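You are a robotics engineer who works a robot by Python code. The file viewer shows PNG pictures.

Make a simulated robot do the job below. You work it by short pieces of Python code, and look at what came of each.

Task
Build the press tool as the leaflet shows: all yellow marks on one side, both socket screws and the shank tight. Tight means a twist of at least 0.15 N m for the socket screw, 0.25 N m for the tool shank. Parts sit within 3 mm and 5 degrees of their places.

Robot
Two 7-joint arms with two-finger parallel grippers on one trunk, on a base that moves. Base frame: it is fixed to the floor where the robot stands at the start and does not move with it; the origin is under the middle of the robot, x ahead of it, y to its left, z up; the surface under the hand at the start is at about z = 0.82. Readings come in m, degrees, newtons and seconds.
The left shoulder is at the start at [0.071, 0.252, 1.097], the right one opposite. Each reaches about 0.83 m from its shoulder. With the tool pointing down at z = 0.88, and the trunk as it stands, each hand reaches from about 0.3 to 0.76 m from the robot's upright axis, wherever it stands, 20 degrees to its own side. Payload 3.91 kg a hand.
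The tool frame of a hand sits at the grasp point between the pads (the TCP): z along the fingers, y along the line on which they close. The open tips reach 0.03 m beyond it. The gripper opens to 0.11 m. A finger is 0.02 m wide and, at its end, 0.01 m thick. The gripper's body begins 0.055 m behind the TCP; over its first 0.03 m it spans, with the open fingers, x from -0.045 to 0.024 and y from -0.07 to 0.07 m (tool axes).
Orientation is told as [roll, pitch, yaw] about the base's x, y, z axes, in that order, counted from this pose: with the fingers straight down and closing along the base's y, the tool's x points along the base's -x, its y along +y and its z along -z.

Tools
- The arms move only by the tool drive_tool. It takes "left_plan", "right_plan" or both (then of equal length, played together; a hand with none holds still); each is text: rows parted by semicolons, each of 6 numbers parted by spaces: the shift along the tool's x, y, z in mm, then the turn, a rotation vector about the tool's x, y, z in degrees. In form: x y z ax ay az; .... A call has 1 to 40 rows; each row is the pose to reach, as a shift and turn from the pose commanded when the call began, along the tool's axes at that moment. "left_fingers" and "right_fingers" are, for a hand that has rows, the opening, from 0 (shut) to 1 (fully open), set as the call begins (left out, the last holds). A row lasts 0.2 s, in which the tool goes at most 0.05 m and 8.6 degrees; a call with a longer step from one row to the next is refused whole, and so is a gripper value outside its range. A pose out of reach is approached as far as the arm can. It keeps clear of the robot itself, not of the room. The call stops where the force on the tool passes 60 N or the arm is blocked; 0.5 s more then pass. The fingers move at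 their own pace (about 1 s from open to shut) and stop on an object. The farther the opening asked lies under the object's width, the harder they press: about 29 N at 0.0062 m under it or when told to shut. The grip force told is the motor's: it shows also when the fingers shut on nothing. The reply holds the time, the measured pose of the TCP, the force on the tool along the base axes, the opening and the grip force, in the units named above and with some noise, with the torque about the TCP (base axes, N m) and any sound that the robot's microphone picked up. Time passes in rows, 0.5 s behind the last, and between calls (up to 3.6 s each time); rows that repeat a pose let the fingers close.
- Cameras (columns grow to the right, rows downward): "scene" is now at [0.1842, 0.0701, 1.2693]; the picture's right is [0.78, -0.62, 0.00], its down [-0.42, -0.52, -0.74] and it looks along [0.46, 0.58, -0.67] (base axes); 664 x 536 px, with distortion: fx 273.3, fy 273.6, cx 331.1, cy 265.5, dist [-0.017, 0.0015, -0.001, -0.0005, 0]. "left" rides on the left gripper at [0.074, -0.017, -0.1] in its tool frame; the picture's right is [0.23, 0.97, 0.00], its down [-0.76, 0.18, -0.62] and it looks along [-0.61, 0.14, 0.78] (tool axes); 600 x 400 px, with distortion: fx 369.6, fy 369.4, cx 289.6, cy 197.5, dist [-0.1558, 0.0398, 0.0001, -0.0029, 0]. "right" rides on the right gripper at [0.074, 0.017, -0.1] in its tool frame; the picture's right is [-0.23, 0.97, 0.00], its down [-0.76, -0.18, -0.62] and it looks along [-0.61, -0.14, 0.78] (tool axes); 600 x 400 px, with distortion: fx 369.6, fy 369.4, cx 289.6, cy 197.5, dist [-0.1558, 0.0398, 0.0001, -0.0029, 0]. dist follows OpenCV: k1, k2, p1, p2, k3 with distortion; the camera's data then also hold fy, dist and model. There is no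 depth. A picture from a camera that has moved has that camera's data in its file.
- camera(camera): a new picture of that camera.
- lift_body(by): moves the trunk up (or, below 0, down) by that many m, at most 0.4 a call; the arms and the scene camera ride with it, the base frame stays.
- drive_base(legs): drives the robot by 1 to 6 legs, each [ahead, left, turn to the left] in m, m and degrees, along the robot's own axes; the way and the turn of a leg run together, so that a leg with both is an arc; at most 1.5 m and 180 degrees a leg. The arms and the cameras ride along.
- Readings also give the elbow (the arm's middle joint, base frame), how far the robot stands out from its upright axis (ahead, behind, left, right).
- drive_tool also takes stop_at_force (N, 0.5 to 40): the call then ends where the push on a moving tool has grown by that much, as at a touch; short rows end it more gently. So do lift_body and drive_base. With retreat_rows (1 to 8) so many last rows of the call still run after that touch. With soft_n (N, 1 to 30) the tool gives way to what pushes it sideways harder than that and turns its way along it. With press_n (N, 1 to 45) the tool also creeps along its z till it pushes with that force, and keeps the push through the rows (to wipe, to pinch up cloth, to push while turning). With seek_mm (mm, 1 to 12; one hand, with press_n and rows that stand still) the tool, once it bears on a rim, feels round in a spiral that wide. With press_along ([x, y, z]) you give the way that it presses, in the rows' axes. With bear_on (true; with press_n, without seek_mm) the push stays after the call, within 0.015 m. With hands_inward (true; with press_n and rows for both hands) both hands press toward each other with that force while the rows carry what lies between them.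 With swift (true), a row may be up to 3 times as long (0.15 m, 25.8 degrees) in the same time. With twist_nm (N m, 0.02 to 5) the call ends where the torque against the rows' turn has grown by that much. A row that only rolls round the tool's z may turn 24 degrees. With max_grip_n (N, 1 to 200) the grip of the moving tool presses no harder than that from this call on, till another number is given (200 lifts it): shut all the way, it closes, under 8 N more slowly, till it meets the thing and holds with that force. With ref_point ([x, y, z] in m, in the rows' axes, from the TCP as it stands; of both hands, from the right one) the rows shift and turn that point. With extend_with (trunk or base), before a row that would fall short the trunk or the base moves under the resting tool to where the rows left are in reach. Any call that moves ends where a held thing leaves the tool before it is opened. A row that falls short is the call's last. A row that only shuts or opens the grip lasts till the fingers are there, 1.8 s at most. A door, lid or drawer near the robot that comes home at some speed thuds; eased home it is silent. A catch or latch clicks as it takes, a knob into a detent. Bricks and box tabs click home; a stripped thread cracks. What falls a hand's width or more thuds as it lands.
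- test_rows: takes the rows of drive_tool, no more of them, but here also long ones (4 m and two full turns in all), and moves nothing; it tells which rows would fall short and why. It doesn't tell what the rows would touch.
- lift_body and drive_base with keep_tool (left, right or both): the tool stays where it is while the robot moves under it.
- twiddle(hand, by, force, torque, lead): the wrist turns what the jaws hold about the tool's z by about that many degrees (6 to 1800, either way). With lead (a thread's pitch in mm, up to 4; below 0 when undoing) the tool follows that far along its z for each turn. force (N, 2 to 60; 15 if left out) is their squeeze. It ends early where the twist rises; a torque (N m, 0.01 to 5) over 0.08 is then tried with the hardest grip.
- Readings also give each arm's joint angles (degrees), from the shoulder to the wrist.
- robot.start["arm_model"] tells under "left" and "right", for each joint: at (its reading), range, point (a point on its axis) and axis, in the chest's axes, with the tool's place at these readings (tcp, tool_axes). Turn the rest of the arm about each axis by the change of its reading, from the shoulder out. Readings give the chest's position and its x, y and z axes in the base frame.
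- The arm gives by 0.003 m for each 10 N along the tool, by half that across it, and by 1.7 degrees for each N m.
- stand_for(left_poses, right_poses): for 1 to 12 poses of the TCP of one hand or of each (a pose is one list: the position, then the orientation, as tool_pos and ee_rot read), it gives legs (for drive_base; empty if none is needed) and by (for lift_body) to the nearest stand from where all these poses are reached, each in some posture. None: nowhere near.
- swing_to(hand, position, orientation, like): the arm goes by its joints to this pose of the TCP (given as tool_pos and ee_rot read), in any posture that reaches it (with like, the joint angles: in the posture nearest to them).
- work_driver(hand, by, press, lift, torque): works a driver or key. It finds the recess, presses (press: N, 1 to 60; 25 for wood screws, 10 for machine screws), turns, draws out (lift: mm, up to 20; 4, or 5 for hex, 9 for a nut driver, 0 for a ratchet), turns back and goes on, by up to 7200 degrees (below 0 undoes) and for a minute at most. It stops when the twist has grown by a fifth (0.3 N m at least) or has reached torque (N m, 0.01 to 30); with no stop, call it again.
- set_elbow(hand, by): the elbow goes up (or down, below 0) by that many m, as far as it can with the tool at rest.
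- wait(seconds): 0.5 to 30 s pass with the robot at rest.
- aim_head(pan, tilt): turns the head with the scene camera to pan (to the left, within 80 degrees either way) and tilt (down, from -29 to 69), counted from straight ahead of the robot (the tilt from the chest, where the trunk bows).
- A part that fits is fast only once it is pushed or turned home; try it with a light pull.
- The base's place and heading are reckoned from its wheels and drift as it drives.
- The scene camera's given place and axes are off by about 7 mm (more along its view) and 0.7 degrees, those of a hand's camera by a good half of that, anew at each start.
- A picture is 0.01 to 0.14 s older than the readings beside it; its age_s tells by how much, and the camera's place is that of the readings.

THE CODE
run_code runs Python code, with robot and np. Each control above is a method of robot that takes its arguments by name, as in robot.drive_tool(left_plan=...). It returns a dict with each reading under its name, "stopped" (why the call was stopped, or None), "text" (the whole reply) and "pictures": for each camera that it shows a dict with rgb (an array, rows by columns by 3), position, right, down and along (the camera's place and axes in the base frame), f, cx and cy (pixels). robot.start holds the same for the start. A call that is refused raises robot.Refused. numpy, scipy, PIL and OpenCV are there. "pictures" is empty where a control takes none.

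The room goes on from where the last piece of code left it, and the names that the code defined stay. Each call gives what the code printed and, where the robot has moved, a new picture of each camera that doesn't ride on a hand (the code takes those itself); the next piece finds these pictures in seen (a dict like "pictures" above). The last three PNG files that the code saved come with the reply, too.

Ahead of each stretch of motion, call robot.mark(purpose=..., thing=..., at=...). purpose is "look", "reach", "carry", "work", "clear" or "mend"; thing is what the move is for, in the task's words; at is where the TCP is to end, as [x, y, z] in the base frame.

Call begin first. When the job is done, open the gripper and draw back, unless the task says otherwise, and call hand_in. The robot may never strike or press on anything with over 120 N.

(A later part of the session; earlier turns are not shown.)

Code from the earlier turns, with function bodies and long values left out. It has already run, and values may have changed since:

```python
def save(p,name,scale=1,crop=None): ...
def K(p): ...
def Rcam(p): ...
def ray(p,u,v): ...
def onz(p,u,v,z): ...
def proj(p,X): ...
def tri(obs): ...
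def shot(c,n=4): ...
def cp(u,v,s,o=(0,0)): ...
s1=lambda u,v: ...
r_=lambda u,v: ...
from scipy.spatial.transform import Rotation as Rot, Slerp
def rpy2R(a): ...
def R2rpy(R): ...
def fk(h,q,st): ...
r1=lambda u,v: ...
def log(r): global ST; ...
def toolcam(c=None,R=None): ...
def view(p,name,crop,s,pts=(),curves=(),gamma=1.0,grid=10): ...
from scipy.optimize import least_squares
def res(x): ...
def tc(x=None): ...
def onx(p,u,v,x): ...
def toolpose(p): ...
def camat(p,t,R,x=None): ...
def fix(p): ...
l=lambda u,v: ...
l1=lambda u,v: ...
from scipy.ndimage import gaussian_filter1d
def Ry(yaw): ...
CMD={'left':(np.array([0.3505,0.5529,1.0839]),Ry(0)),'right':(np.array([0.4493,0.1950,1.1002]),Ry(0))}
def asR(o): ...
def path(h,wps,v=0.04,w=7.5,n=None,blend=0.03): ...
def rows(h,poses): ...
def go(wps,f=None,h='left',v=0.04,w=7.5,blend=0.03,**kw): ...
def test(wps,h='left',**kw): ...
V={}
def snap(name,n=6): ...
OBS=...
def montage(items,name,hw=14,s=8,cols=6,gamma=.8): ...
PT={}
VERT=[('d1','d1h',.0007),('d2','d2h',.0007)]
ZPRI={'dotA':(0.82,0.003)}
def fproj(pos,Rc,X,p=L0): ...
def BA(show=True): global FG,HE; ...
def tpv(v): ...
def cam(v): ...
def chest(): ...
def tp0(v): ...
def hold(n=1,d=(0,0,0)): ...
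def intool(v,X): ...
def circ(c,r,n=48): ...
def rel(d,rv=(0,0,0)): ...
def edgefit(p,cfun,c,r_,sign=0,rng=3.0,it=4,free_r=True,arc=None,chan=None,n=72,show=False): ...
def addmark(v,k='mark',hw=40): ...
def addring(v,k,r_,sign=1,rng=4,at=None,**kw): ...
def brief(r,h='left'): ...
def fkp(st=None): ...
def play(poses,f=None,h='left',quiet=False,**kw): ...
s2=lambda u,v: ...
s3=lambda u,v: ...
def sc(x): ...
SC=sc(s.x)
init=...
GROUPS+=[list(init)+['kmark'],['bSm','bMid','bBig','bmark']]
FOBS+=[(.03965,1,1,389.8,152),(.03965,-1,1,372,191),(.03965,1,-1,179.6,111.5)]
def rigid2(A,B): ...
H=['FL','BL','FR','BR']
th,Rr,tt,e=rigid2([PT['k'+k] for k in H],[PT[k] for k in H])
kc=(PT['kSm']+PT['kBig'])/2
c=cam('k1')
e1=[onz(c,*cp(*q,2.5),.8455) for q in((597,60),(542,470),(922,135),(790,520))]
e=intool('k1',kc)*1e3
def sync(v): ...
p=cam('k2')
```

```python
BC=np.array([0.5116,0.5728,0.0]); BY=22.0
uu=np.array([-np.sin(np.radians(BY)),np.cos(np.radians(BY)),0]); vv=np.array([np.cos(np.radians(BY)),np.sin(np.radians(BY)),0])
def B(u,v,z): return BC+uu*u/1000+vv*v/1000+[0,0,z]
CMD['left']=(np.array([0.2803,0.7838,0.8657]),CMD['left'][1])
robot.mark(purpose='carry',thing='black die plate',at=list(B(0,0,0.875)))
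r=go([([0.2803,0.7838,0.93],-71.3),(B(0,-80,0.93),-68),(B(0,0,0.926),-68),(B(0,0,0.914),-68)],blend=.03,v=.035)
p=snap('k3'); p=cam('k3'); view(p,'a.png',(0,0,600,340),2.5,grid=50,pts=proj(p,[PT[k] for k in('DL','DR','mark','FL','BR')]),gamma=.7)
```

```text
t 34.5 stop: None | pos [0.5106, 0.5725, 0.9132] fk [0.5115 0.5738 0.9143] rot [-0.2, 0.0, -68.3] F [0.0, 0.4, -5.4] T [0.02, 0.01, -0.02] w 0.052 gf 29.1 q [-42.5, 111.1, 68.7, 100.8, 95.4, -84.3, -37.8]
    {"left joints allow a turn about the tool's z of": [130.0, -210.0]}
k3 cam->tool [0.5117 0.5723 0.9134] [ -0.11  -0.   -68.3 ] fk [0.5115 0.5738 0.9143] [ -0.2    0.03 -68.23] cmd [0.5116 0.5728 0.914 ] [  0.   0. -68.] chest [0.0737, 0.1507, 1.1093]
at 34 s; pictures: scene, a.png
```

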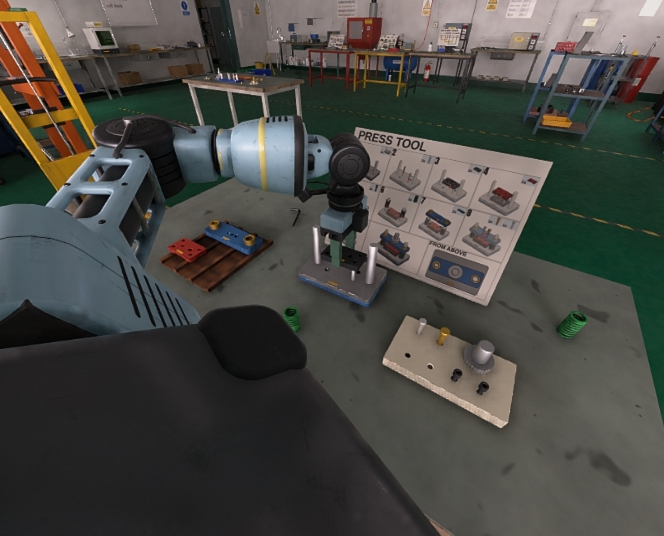

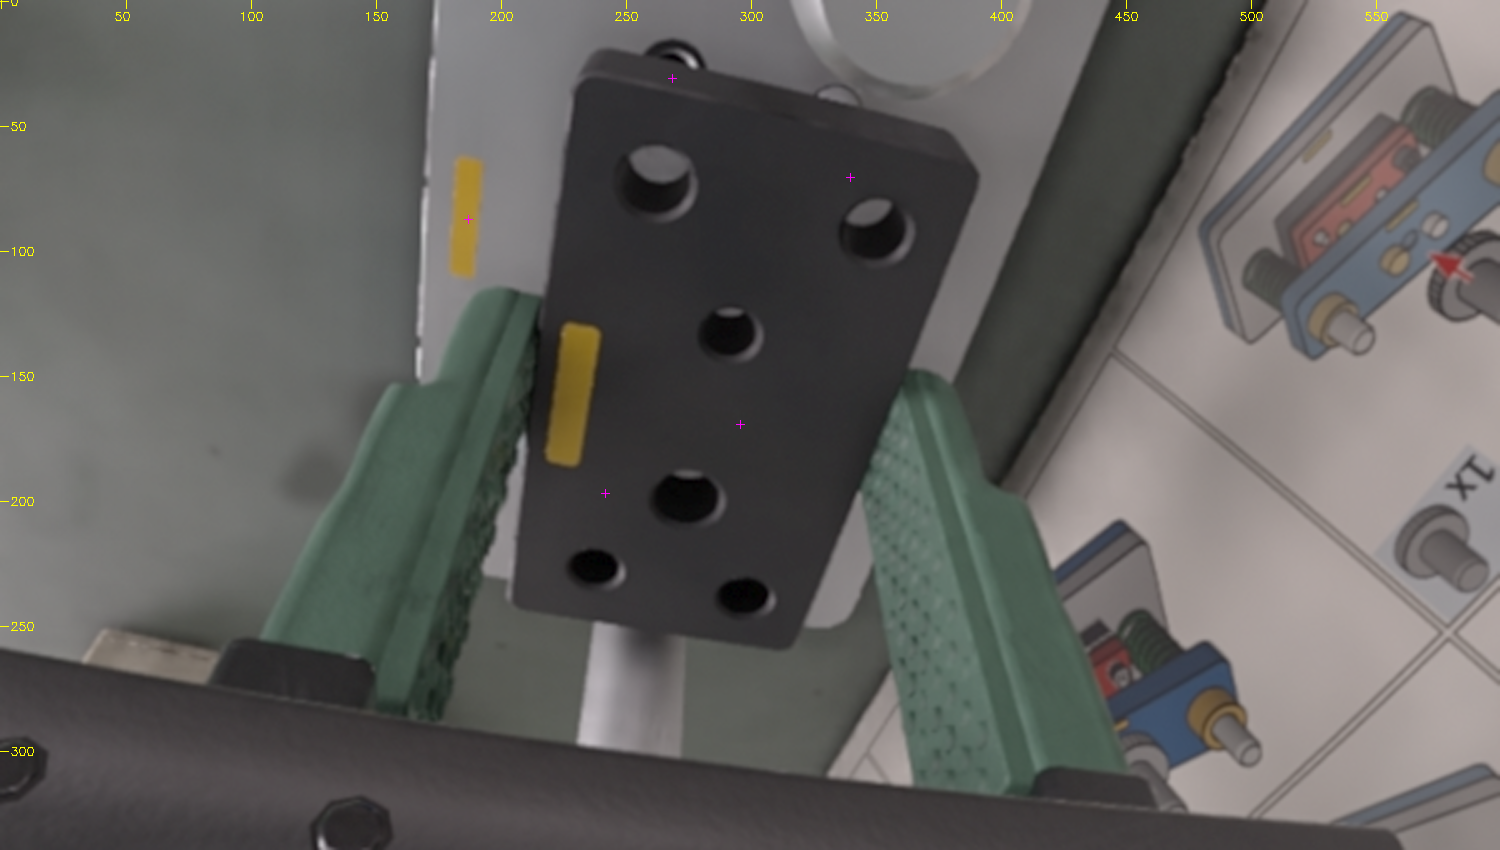

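```python
addmark('k3','mark',28); addring('k3','FL',.0058,at=(269,28),arc=(205,345),free_r=False,rng=2); addring('k3','PL',.0064,sign=0,rng=5,arc=(20,160),free_r=False)
BA(['k3','DL','DR','PL'])
def inhand(names,uvs,X0,tiltsd=1.0):
    X0=np.array(X0); m=X0.mean(0)
    f=lambda x:(X0-m)@Rot.from_rotvec(x[3:]).as_matrix().T+m+x[:3]
    s=least_squares(lambda x:np.r_[(proj(tc(),f(x))-np.array(uvs)).ravel()/.3,x[2]/.0015,x[3:5]/np.radians(tiltsd)],np.zeros(6),x_scale=1e-3)
    print('inhand shift',s.x[:3]*1e3,np.degrees(s.x[3:]),'res',np.abs(s.fun).max().round(2)); return dict(zip(names,f(s.x)))
names=list(init); guess={'kFL':(262,72.3),'kBL':(350.5,92.5),'kFR':(237.8,227.3),'kBR':(297.6,238.8),'kSm':(291.8,133.3),'kBig':(275,199.3)}
X0=[intool('k2',PT[k]) for k in names]; uvs=[]
for k,x in zip(names,X0):
    c,rr,e=edgefit(V['k3'],tc(),onz(tc(),*guess[k],x[2]),init[k][2],sign=0,rng=1.5); uvs.append(proj(tc(),c)[0]); print(k,uvs[-1],rr,e)
IH=inhand(names,[guess[k] for k in names],X0)
for a,b in(('kBL','DL'),('kFR','DR'),('kBL','BL'),('kFR','FR')): print(a,IH[a]*1e3,b,intool('k3',PT[b])*1e3)
p=cam('k3'); view(p,'a.png',(160,0,430,130),5.5,curves=[proj(p,circ(PT[k],r_)) for k,r_ in(('PL',.0064),('BL',.0047),('FL',.0058))]+[proj(tc(),circ(IH[k],init[k][2])) for k in names],gamma=.7)
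```

```text
k3 mark [185.72  86.42]
k3 FL [268.6   28.83] r 5.8 e 0.1
k3 PL [368.18  -5.75] r 6.4 e 0.13
HE [0.16 3.14 7.38] [0.08 0.01 0.51] sd [0.43 0.24 1.72] [0.08 0.1  0.07] FG [-0.31 -0.93  0.78 -0.2 ] cost 54.4
F 2.01
k3 [ 0.27 -0.37 -0.19] [-0.03 -0.04  0.02] rms 0.28 []
  DL [0.512  0.6098 0.8745] [0.4 0.3 1.8]
  DR [0.5124 0.5371 0.8736] [0.6 0.4 1.9]
  PL [0.487  0.6365 0.9428] [0.5 0.3 1.8]
kFL [261.7115  73.7135] 0.005113333598760315 0.3165973555249302
kBL [350.2896  93.4604] 0.004808866173022599 0.28727398654934955
kFR [237.7873 227.8935] 0.004884783938245322 0.10605066593681219
kBR [297.6527 239.3942] 0.005190863136710123 0.10410966841257596
kSm [291.6423 134.185 ] 0.004482207923127445 0.19703769066932186
kBig [274.2417 200.7085] 0.005767191688167968 0.36725411728029994
inhand shift [ 0.2575  1.8199 -1.1501] [-0.363   0.4778  0.3646] res 1.5
kBL [33.5598 14.8203 18.4539] DL [33.6762 13.8593 39.5731]
kFR [-33.2831 -12.1131  19.1344] DR [-33.9344 -12.7545  40.6195]
kBL [33.5598 14.8203 18.4539] BL [33.5086 14.6752 72.6381]
kFR [-33.2831 -12.1131  19.1344] FR [-33.5963 -12.4263  72.7078]
at 34 s; pictures: a.png
```

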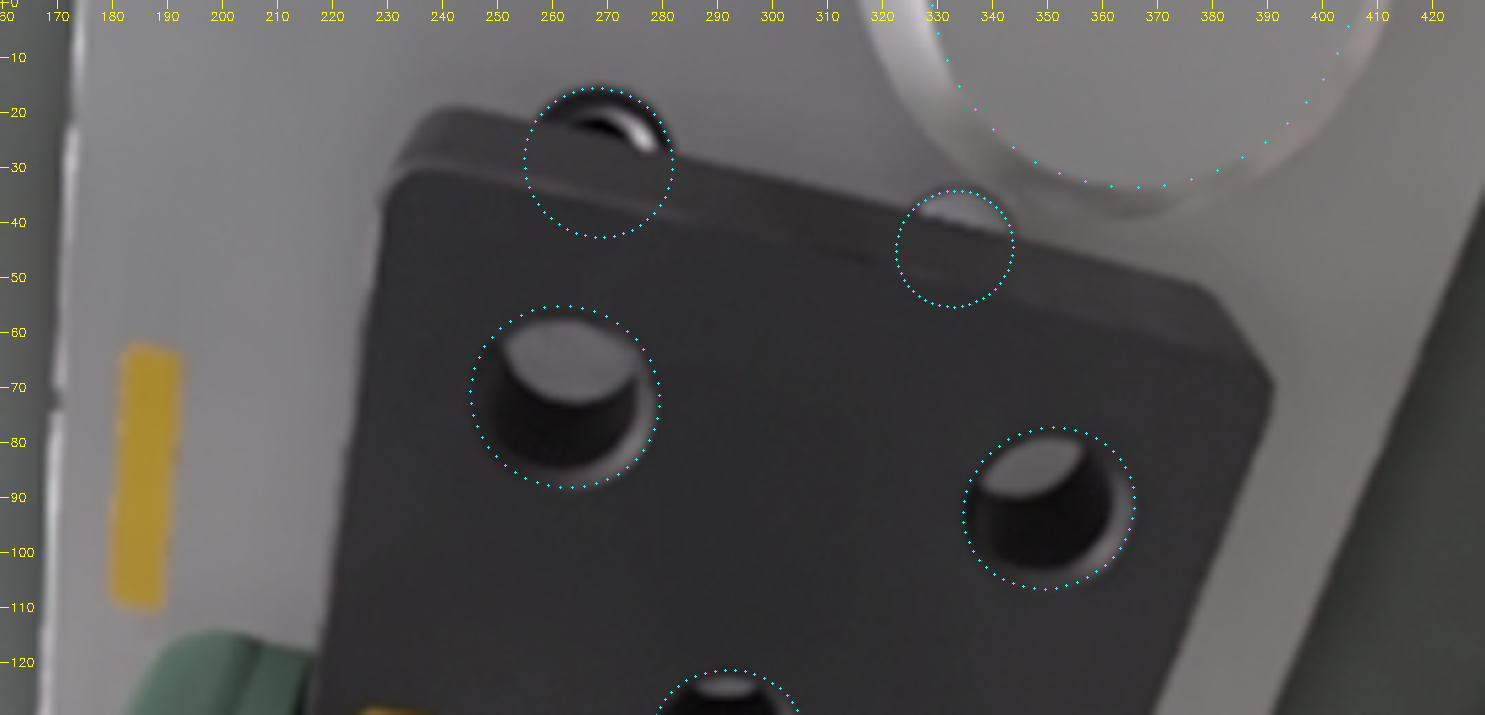

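```python
r=play([rel([-.2,-.6,z]) for z in (2.5,5,7,9,11,14,18)]+[rel([-.2,-.4,z]) for z in (23,28,33,37,39.5,41.5,43.5,45)],stop_at_force=9)
p=snap('k4'); p=cam('k4'); view(p,'a.png',(0,0,600,340),2.5,grid=50,pts=proj(p,[PT[k] for k in('DL','DR','mark','FL','BR')]),gamma=.7)
```

```text
t 38.0 stop: stopped in row 15 (left hand): the force on the tool changed by as much as was asked; the commanded pose now lies on the row's line, as far along as the tool got | pos [0.5108, 0.5748, 0.876] fk [0.5103 0.5727 0.876 ] rot [-0.2, 0.0, -68.3] F [0.1, 0.4, -1.7] T [0.08, -0.04, 0.04] w 0.052 gf 28.9 q [-48.2, 111.2, 69.1, 100.5, 92.6, -79.9, -37.6]
    {"left joints allow a turn about the tool's z of": [130.0, -210.0]}
k4 cam->tool [0.5109 0.5719 0.8766] [ -0.09   0.03 -68.28] fk [0.5103 0.5727 0.876 ] [ -0.19   0.11 -68.26] cmd [0.5103 0.5727 0.876 ] [  0.   0. -68.] chest [0.0728, 0.149, 1.1097]
at 38 s; pictures: scene, a.png
```

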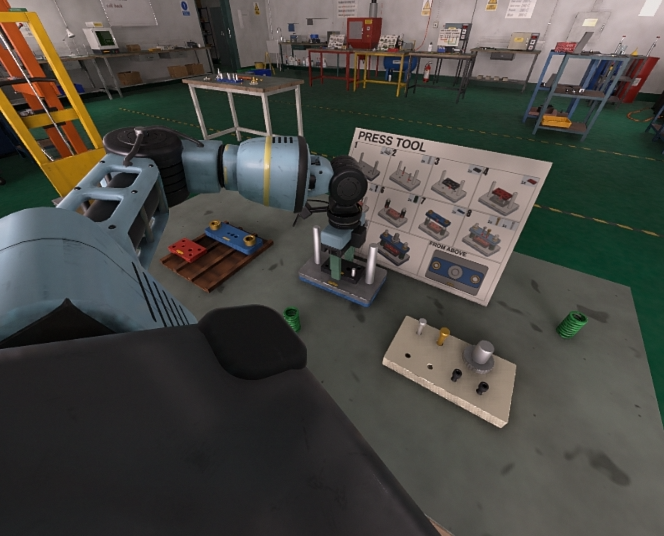

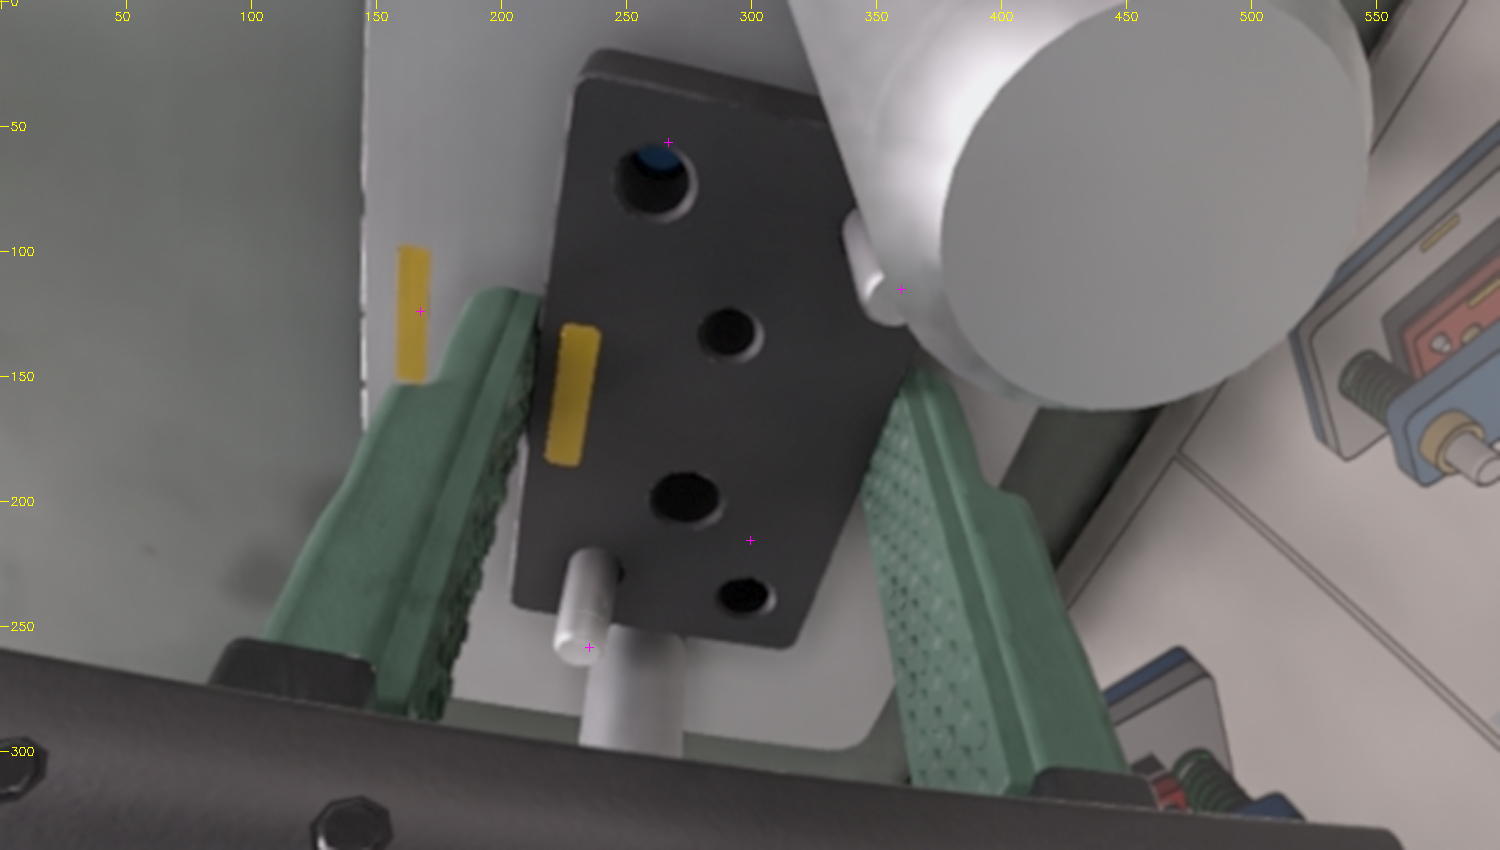

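```python
robot.mark(purpose='clear',thing='black die plate',at=list(B(0,0,0.93)))
r=play(hold(1),f=0.64,quiet=True)
robot.mark(purpose='reach',thing='red plate',at=[0.251,0.897,0.863])
c=CMD['left'][0]
r=go([([c[0],c[1],0.935],-68),(B(0,-90,0.94),-68),([0.251,0.897,0.93],-71),([0.251,0.897,0.89],-71)],blend=.025)
p=snap('r1'); p=cam('r1')
view(p,'a.png',(0,0,600,340),2.5,grid=50,pts=proj(p,[PT[k] for k in('bmark','bSm','bMid','bBig','bushR','dotA')]))
save(shot('scene'),'b.png',12,(295,215,390,310))
```

```text
t 42.5 stop: None | pos [0.2499, 0.8977, 0.889] fk [0.2523 0.8971 0.8895] rot [-0.1, 0.0, -71.2] F [-0.1, -0.5, -0.1] T [0.02, 0.01, -0.03] w 0.0703 gf 0.0 q [-38.4, 67.4, 76.6, 82.4, 81.0, -95.7, -100.8]
    {"left joints allow a turn about the tool's z of": [70.0, -270.0]}
r1 cam->tool [0.2506 0.8969 0.8903] [ -0.01   0.06 -71.23] fk [0.2523 0.8971 0.8895] [ -0.1   -0.07 -71.12] cmd [0.251 0.897 0.89 ] [  0.   0. -71.] chest [0.0752, 0.1496, 1.1081]
at 42 s; pictures: scene, a.png, b.png
```

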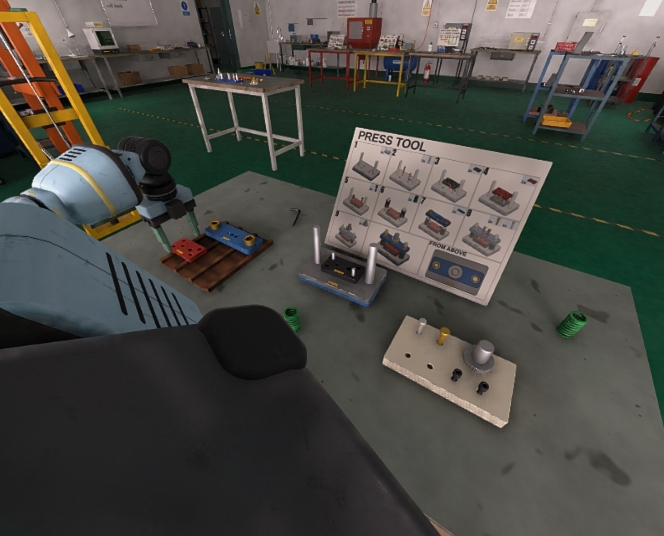

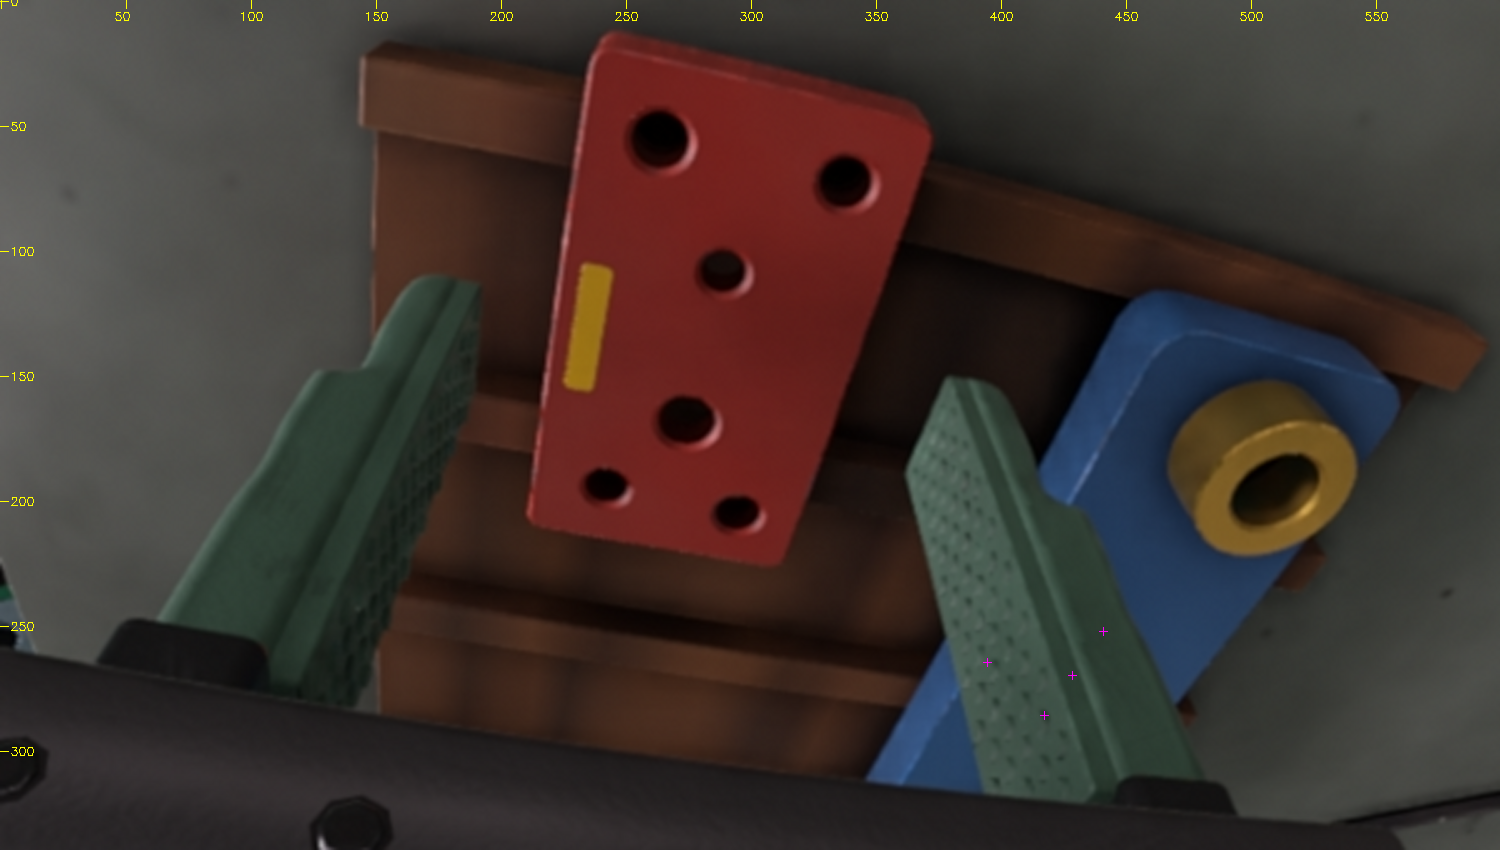

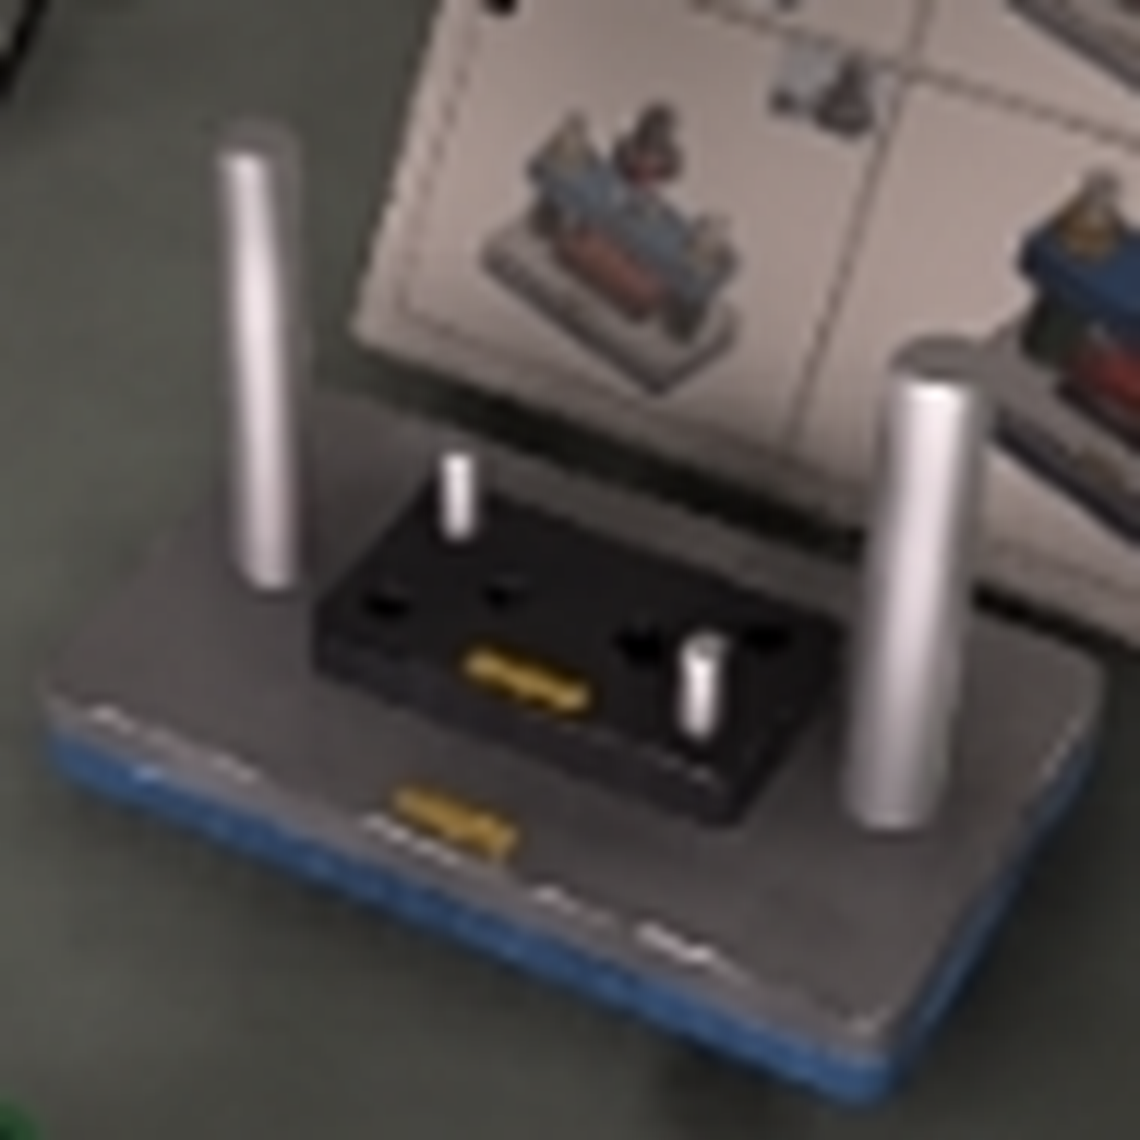

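```python
def inhand(names,uvs,X0,tiltsd=1.0,zsd=.0015):
    X0=np.array(X0); m=X0.mean(0)
    f=lambda x:(X0-m)@Rot.from_rotvec(x[3:]).as_matrix().T+m+x[:3]
    s=least_squares(lambda x:np.r_[(proj(tc(),f(x))-np.array(uvs)).ravel()/.3,x[2]/zsd,x[3:5]/np.radians(tiltsd)],np.zeros(6),x_scale=1e-3)
    print('inhand shift',s.x[:3]*1e3,np.degrees(s.x[3:]),'res',np.abs(s.fun).max().round(2)); return dict(zip(names,f(s.x))),s.x
g={'kFL':(661,141),'kBL':(847,183),'kFR':(607,488),'kBR':(738,514),'kSm':(724,273),'kBig':(687,422)}
Rk=Ry(-71.1); MOD={k:Rk.T@(PT[k]-(PT['kSm']+PT['kBig'])/2) for k in names}; print(MOD)
IH,x=inhand(names,[cp(*g[k],2.5) for k in names],[MOD[k]+[0,0,.047] for k in names],tiltsd=.2,zsd=.005)
e=(IH['kSm']+IH['kBig'])/2*1e3; print(e, 'top z',fkp()[0][2]-e[2]/1e3)
t,R=tpv('r1'); print('bushL',onz(cam('r1'),*cp(1276,488,2.5),.860))
```

```text
{'kFL': array([ 0.0342, -0.0136, -0.    ]), 'kBL': array([ 0.034 ,  0.0149, -0.    ]), 'kFR': array([-0.0328, -0.0121, -0.    ]), 'kBR': array([-0.0338,  0.0137, -0.    ]), 'kSm': array([ 0.015 ,  0.0001, -0.    ]), 'kBig': array([-0.015 , -0.0001,  0.    ])}
inhand shift [-3.4039 -0.2913 -2.4812] [ 0.0272  0.1296 -0.0901] res 1.59
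[-3.4046 -0.2909 44.5192] top z 0.8449320310235395
bushL [0.3494 0.9325 0.86  ]
at 42 s; pictures: none, as the robot has not moved
```

```python
r=go([rel([-3.3,-.3,10]),rel([-3.3,-.3,24])],v=.02,blend=.006)
r=play(hold(1),f=0)
p=snap('r2')
c=CMD['left'][0]
robot.mark(purpose='carry',thing='red plate',at=list(B(0,0,0.888)))
r=go([([c[0],c[1],0.93],-71),(B(0,-85,0.93),-68),(B(0,0,0.926),-68),(B(0,0,0.914),-68)],blend=.03,v=.038)
p=snap('r3'); p=cam('r3'); view(p,'a.png',(150,0,430,280),4.5,grid=10,pts=proj(p,[PT[k] for k in('DL','DR','mark','FL','BR')]),gamma=.7)
```

```text
t 43.5 stop: None | pos [0.2517, 0.8929, 0.8662] fk [0.2541 0.8938 0.8658] rot [-0.1, 0.0, -71.1] F [0.2, 0.5, 1.0] T [0.0, 0.0, 0.01] w 0.0703 gf 0.1 q [-37.8, 67.0, 72.3, 82.8, 81.2, -91.9, -100.1]
    {"left joints allow a turn about the tool's z of": [70.0, -270.0]}
t 44.5 stop: None | pos [0.2516, 0.8929, 0.8662] fk [0.254  0.8941 0.8658] rot [-0.2, 0.0, -71.1] F [-0.7, -0.2, 0.2] T [-0.11, -0.12, -0.05] w 0.0518 gf 28.8 q [-37.9, 67.1, 72.3, 82.7, 81.2, -92.0, -100.2]
    {'left_mean force': [0.02, -0.06, -0.07], 'right_mean force': [0.14, -0.14, 0.11], "left joints allow a turn about the tool's z of": [70.0, -270.0]}
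r2 cam->tool [0.2527 0.8933 0.8667] [ -0.2    0.04 -71.12] fk [0.254  0.8941 0.8658] [ -0.2   -0.02 -71.18] cmd [0.2518 0.8938 0.866 ] [  0.   0. -71.] chest [0.0751, 0.1497, 1.1082]
t 48.4 stop: None | pos [0.5139, 0.5729, 0.9134] fk [0.5132 0.5724 0.9137] rot [-0.1, 0.2, -67.9] F [-0.7, 0.8, -4.1] T [0.02, 0.0, -0.02] w 0.0518 gf 28.7 q [-42.1, 111.6, 67.8, 100.4, 95.5, -83.8, -37.6]
    {"left joints allow a turn about the tool's z of": [130.0, -210.0]}
r3 cam->tool [0.513  0.5725 0.9133] [ -0.12   0.22 -67.94] fk [0.5132 0.5724 0.9137] [ -0.1    0.16 -68.  ] cmd [0.5116 0.5728 0.914 ] [  0.   0. -68.] chest [0.0732, 0.1497, 1.1098]
at 48 s; pictures: scene, a.png
```

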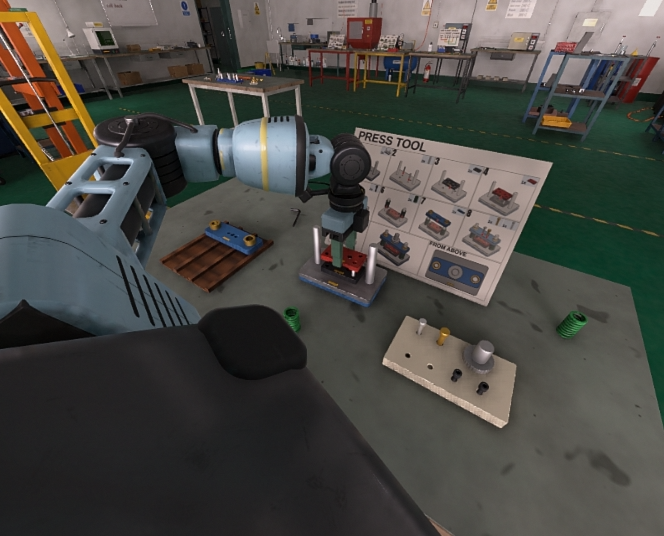

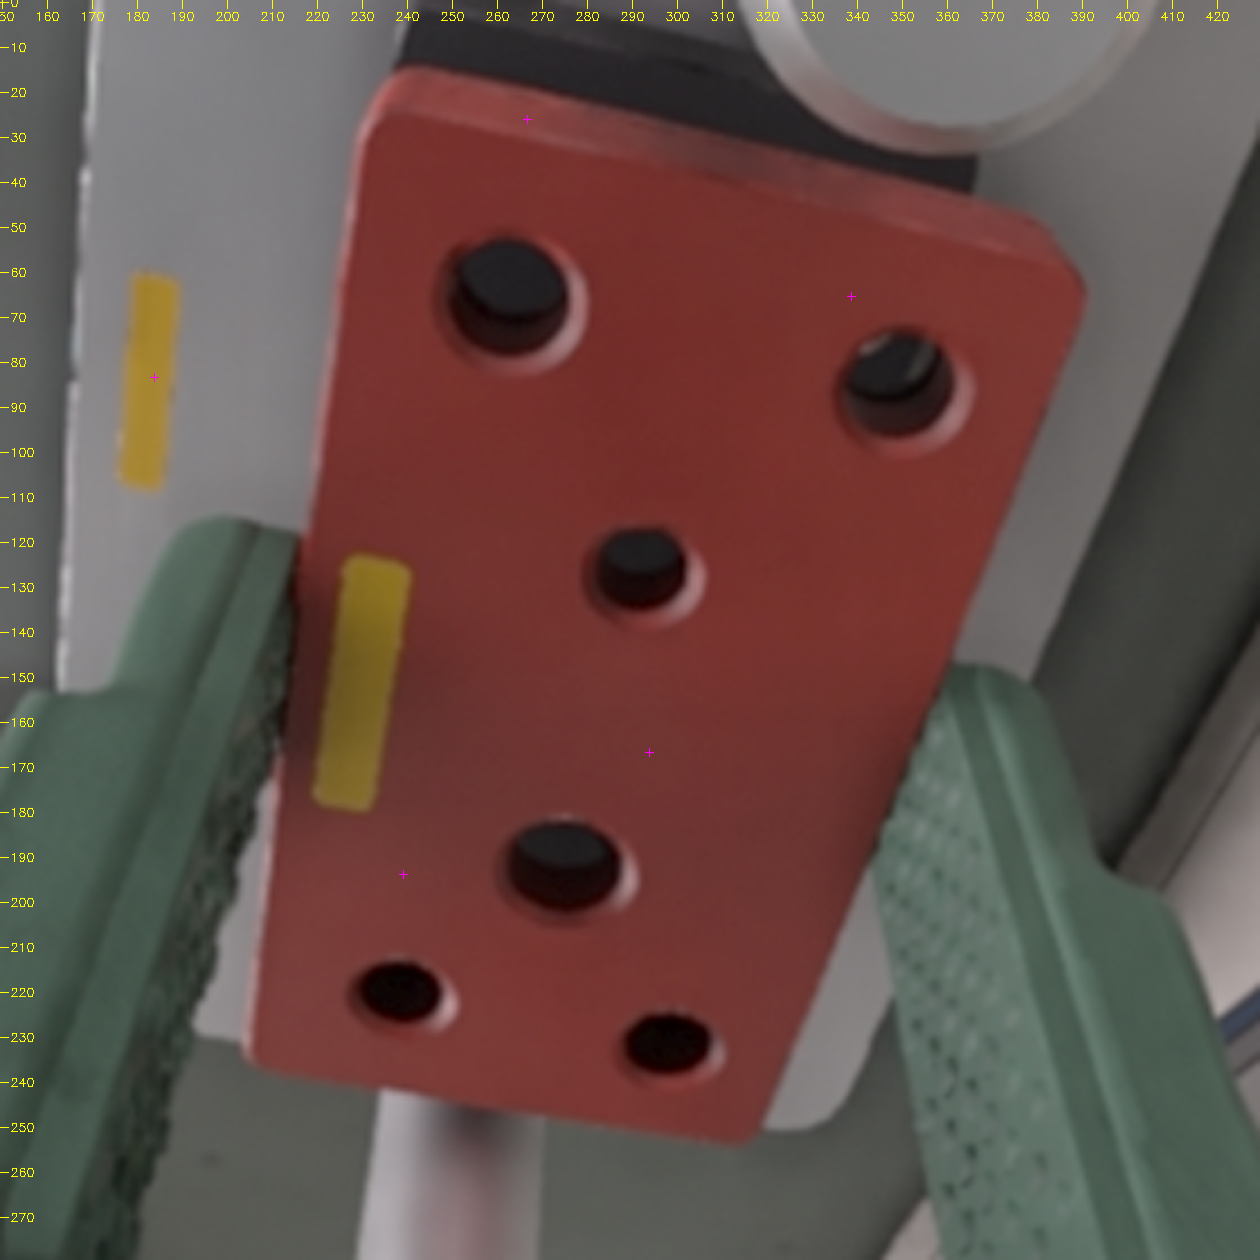

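```python
def rowedges(p,row,u0,u1,rng=5):
    from scipy.ndimage import map_coordinates
    out=[]
    for u in (u0,u1):
        s=np.arange(u-rng,u+rng,.1); pr=np.stack([np.mean([map_coordinates(p['rgb'][...,c].astype(float),[0*s+row+d,s],order=3) for d in(-1,0,1)],0) for c in range(3)],1)
        out.append(s[np.linalg.norm(np.gradient(gaussian_filter1d(pr,4,axis=0),axis=0),axis=1).argmax()])
    return out
addmark('r3','mark',28); addring('r3','PL',.0064,sign=0,rng=3,at=(364,-11),arc=(30,150),free_r=False)
for v,row,a,b in(('k3',275,234,273),('r3',262,231,270)):
    e=rowedges(V[v],row,a,b); print(e); OBS[v]['PR_'+v]=(np.mean(e),row); PT['PR_'+v]=PT['PR']-[0,0,.06]; VERT.append(('PR_'+v,'PR',.0001))
BA(['k3','r3','DL','DR','PL','PR'])
g={'kFL':(263,66.3),'kBL':(350.3,86.3),'kFR':(239,220.8),'kBR':(298.5,232.3),'kSm':(292.7,127.4),'kBig':(275.6,193)}
IH,x=inhand(names,[g[k] for k in names],[MOD[k]+[0,0,.0205] for k in names],tiltsd=1,zsd=.002)
for a,b in(('kBL','DL'),('kFR','DR'),('kBL','BL'),('kFR','FR')): print(a,IH[a]*1e3,b,intool('r3',PT[b])*1e3)
```

```text
r3 mark [182.52  84.18]
r3 PL [363.97 -12.46] r 6.4 e 0.08
[np.float64(233.59999999999974), np.float64(272.9000000000011)]
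[np.float64(231.2999999999997), np.float64(269.8000000000011)]
HE [0.23 2.95 7.27] [0.01 0.06 0.5 ] sd [0.42 0.23 1.71] [0.07 0.1  0.07] FG [-0.3  -0.87  0.82 -0.13] cost 59.2
F 1.97
k3 [ 0.19 -0.6  -0.19] [-0.02 -0.03  0.01] rms 0.21 []
r3 [ 0.07  0.57 -0.07] [-0.02 -0.04  0.06] rms 0.16 []
  DL [0.5119 0.6098 0.8747] [0.4 0.3 1.8]
  DR [0.5122 0.5371 0.8737] [0.6 0.4 1.9]
  PL [0.4867 0.6363 0.9432] [0.4 0.3 1.7]
  PR [0.5364 0.5097 0.9434] [0.4 0.4 1.7]
inhand shift [ 0.8865 -0.066   0.7259] [-0.3586  0.9258 -0.2123] res 1.12
kBL [34.9061 14.7182 20.5802] DL [34.5222 12.5189 39.0485]
kFR [-31.9837 -12.076   21.8278] DR [-32.9465 -14.4513  39.9122]
kBL [34.9061 14.7182 20.5802] BL [34.307  13.2632 72.1685]
kFR [-31.9837 -12.076   21.8278] FR [-32.6603 -14.1657  72.0463]
at 48 s; pictures: none, as the robot has not moved
```

```python
r=play([rel([-.7,-2.1,z]) for z in (3,6,8,10,12,15,19,23,26,28,30,32,33.5)],stop_at_force=9)
p=snap('r4'); p=cam('r4'); view(p,'a.png',(0,0,600,340),2.5,grid=50,pts=proj(p,[PT[k] for k in('DL','DR','mark','FL','BR')]),gamma=.7)
```

```text
t 51.1 stop: stopped in row 11 (left hand): the force on the tool changed by as much as was asked; the commanded pose now lies on the row's line, as far along as the tool got | pos [0.5118, 0.5722, 0.8909] fk [0.5109 0.572  0.8911] rot [-0.1, 0.2, -67.9] F [1.0, 0.4, -1.6] T [-0.01, 0.08, 0.0] w 0.0518 gf 28.9 q [-43.7, 111.5, 66.0, 100.9, 94.3, -80.6, -37.1]
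    {"left joints allow a turn about the tool's z of": [130.0, -210.0]}
r4 cam->tool [0.51   0.5721 0.8901] [ -0.2    0.28 -67.87] fk [0.5109 0.572  0.8911] [ -0.1    0.11 -67.87] cmd [0.5109 0.572  0.8911] [  0.   0. -68.] chest [0.0732, 0.1496, 1.1098]
at 51 s; pictures: scene, a.png
```

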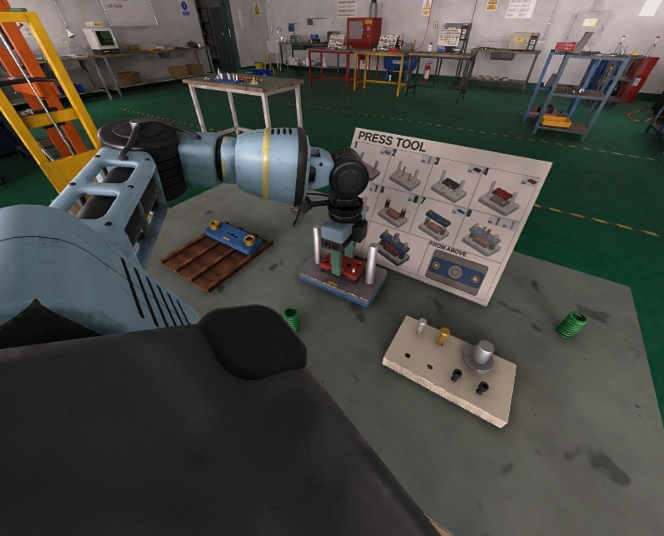

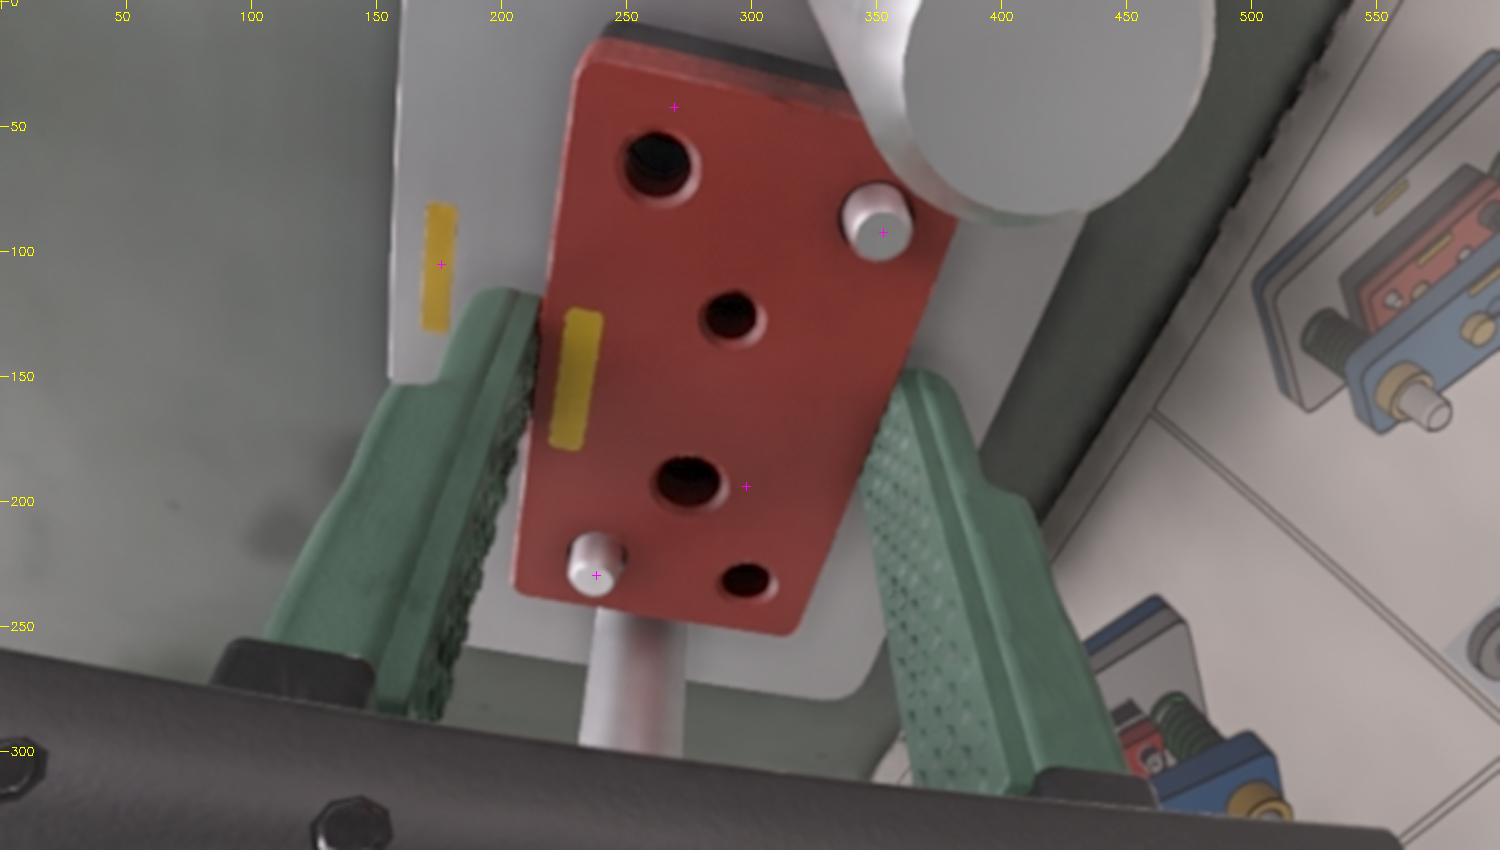

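```python
addmark('r4','mark',30); addring('r4','PL',.0064,sign=0,rng=8,at=(423,27),arc=(0,190),free_r=False); addring('r4','DL',.0032,sign=0,rng=2); addring('r4','DR',.0032,sign=0,rng=2,free_r=False)
BA(['r4','DL','DR','PL'])
for k,q in {'rFL':(658,166),'rBR':(747,581),'rSm':(732,318),'rBig':(689,483)}.items(): PT[k]=onz(cam('r4'),*cp(*q,2.5),.8696); OBS['r4'][k]=cp(*q,2.5); print(k,PT[k])
PT['rmark']=onz(cam('r4'),*cp(576,379,2.5),.8696); addmark('r4','rmark',34); print(PT['FL'],PT['BR'])
GROUPS.append(['rFL','rBR','rSm','rBig','rmark']); ZPRI['rmark']=(.8696,.002)
# leaflet plane
a=onz(SC,*cp(25,735,6,(320,120)),.822); b=onz(SC,*cp(1002,1112,6,(320,120)),.822); print(a,b)
nrm=np.cross([0,0,1],(b-a)/np.linalg.norm(b-a)); ax=(b-a)/np.linalg.norm(b-a)
for q,o in(((213,42),a),((1395,250),b)):
    d=ray(SC,*cp(*q,6,(320,120))); X=SC['position']+d*((o-SC['position'])@ax)/(d@ax); print(X,(X-o)@nrm)
print('BR to foot',(a-PT['BR'])@nrm,'centre',(a-BC)@nrm)
robot.mark(purpose='clear',thing='red plate',at=list(B(0,0,0.93)))
r=play(hold(1),f=0.58,quiet=True)
s=PT['s1']; c=CMD['left'][0]
r=go([([c[0],c[1],0.925],-68)],quiet=True)
robot.mark(purpose='reach',thing='socket screw',at=[s[0],s[1],0.886])
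w=[(B(0,-70,0.935),-62),([s[0],s[1],0.935],-45),([s[0],s[1],0.902],-45)]
test(w)
r=go(w,blend=.025,f=.22)
p=snap('s1a'); p=cam('s1a')
view(p,'a.png',(0,0,600,340),2.5,grid=50,pts=proj(p,[PT[k] for k in('s1','s2','d2h','d1h','gold','silver')]),gamma=.7)
```

```text
r4 mark [174.75 106.32]
r4 PL [419.74  30.54] r 6.4 e 0.51
r4 DL [352.25  94.4 ] r 3.29 e 0.22
r4 DR [236.87 232.1 ] r 3.2 e 0.16
HE [0.33 2.86 7.28] [-0.02  0.04  0.5 ] sd [0.4  0.22 1.7 ] [0.07 0.1  0.07] FG [-0.29 -0.82  0.84 -0.1 ] cost 61.8
F 1.96
r4 [ 0.03  0.49 -0.48] [-0.03 -0.03  0.02] rms 0.17 []
  DL [0.5118 0.6097 0.8748] [0.3 0.3 1.7]
  DR [0.512  0.5371 0.8743] [0.4 0.4 1.8]
  PL [0.4866 0.6362 0.9434] [0.4 0.3 1.7]
rFL [0.4848 0.5997 0.8696]
rBR [0.5355 0.5479 0.8696]
rSm [0.5047 0.5874 0.8696]
rBig [0.5157 0.5599 0.8696]
r4 rmark [230.09 150.39]
[0.4854 0.5993 0.8417] [0.5366 0.5462 0.8416]
[0.5594 0.7065 0.822 ] [0.6995 0.3074 0.822 ]
[0.7    0.7559 1.0846] 0.14896570139557397
[0.8494 0.36   1.0836] 0.15887646536749758
BR to foot 0.07459182345254908 centre 0.0894003109823868
left hand would fall short: row 11, 12 (row 11: joint 2 at its end (1 is at the shoulder); short by 0.016 m and 0.0 degrees; another posture of the arm reaches the last pose; with extend_with the robot looks for a place from which the rows are in reach)
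t 55.3 stop: None | pos [0.4847, 0.2666, 0.925] fk [0.4835 0.2673 0.9255] rot [0.1, -0.1, -45.0] F [-1.6, -0.4, -0.4] T [-0.03, -0.04, 0.03] w 0.0239 gf 0.1 q [-56.2, 146.7, 87.5, 110.1, 93.1, -88.5, 31.6]
    {'left hand out of reach, approached as far as the arm can': 'row 11 (row 11: joint 2 at its end (1 is at the shoulder); short by 0.018 m and 0.0 degrees)', "left joints allow a turn about the tool's z of": [200.0, -140.0]}
s1a cam->tool [0.4851 0.2666 0.9263] [  0.08  -0.13 -45.12] fk [0.4835 0.2673 0.9255] [ -0.01  -0.09 -45.08] cmd [0.4851 0.258  0.902 ] [  0.   0. -45.] chest [0.0721, 0.1497, 1.1115]
at 55 s; pictures: scene, a.png
```

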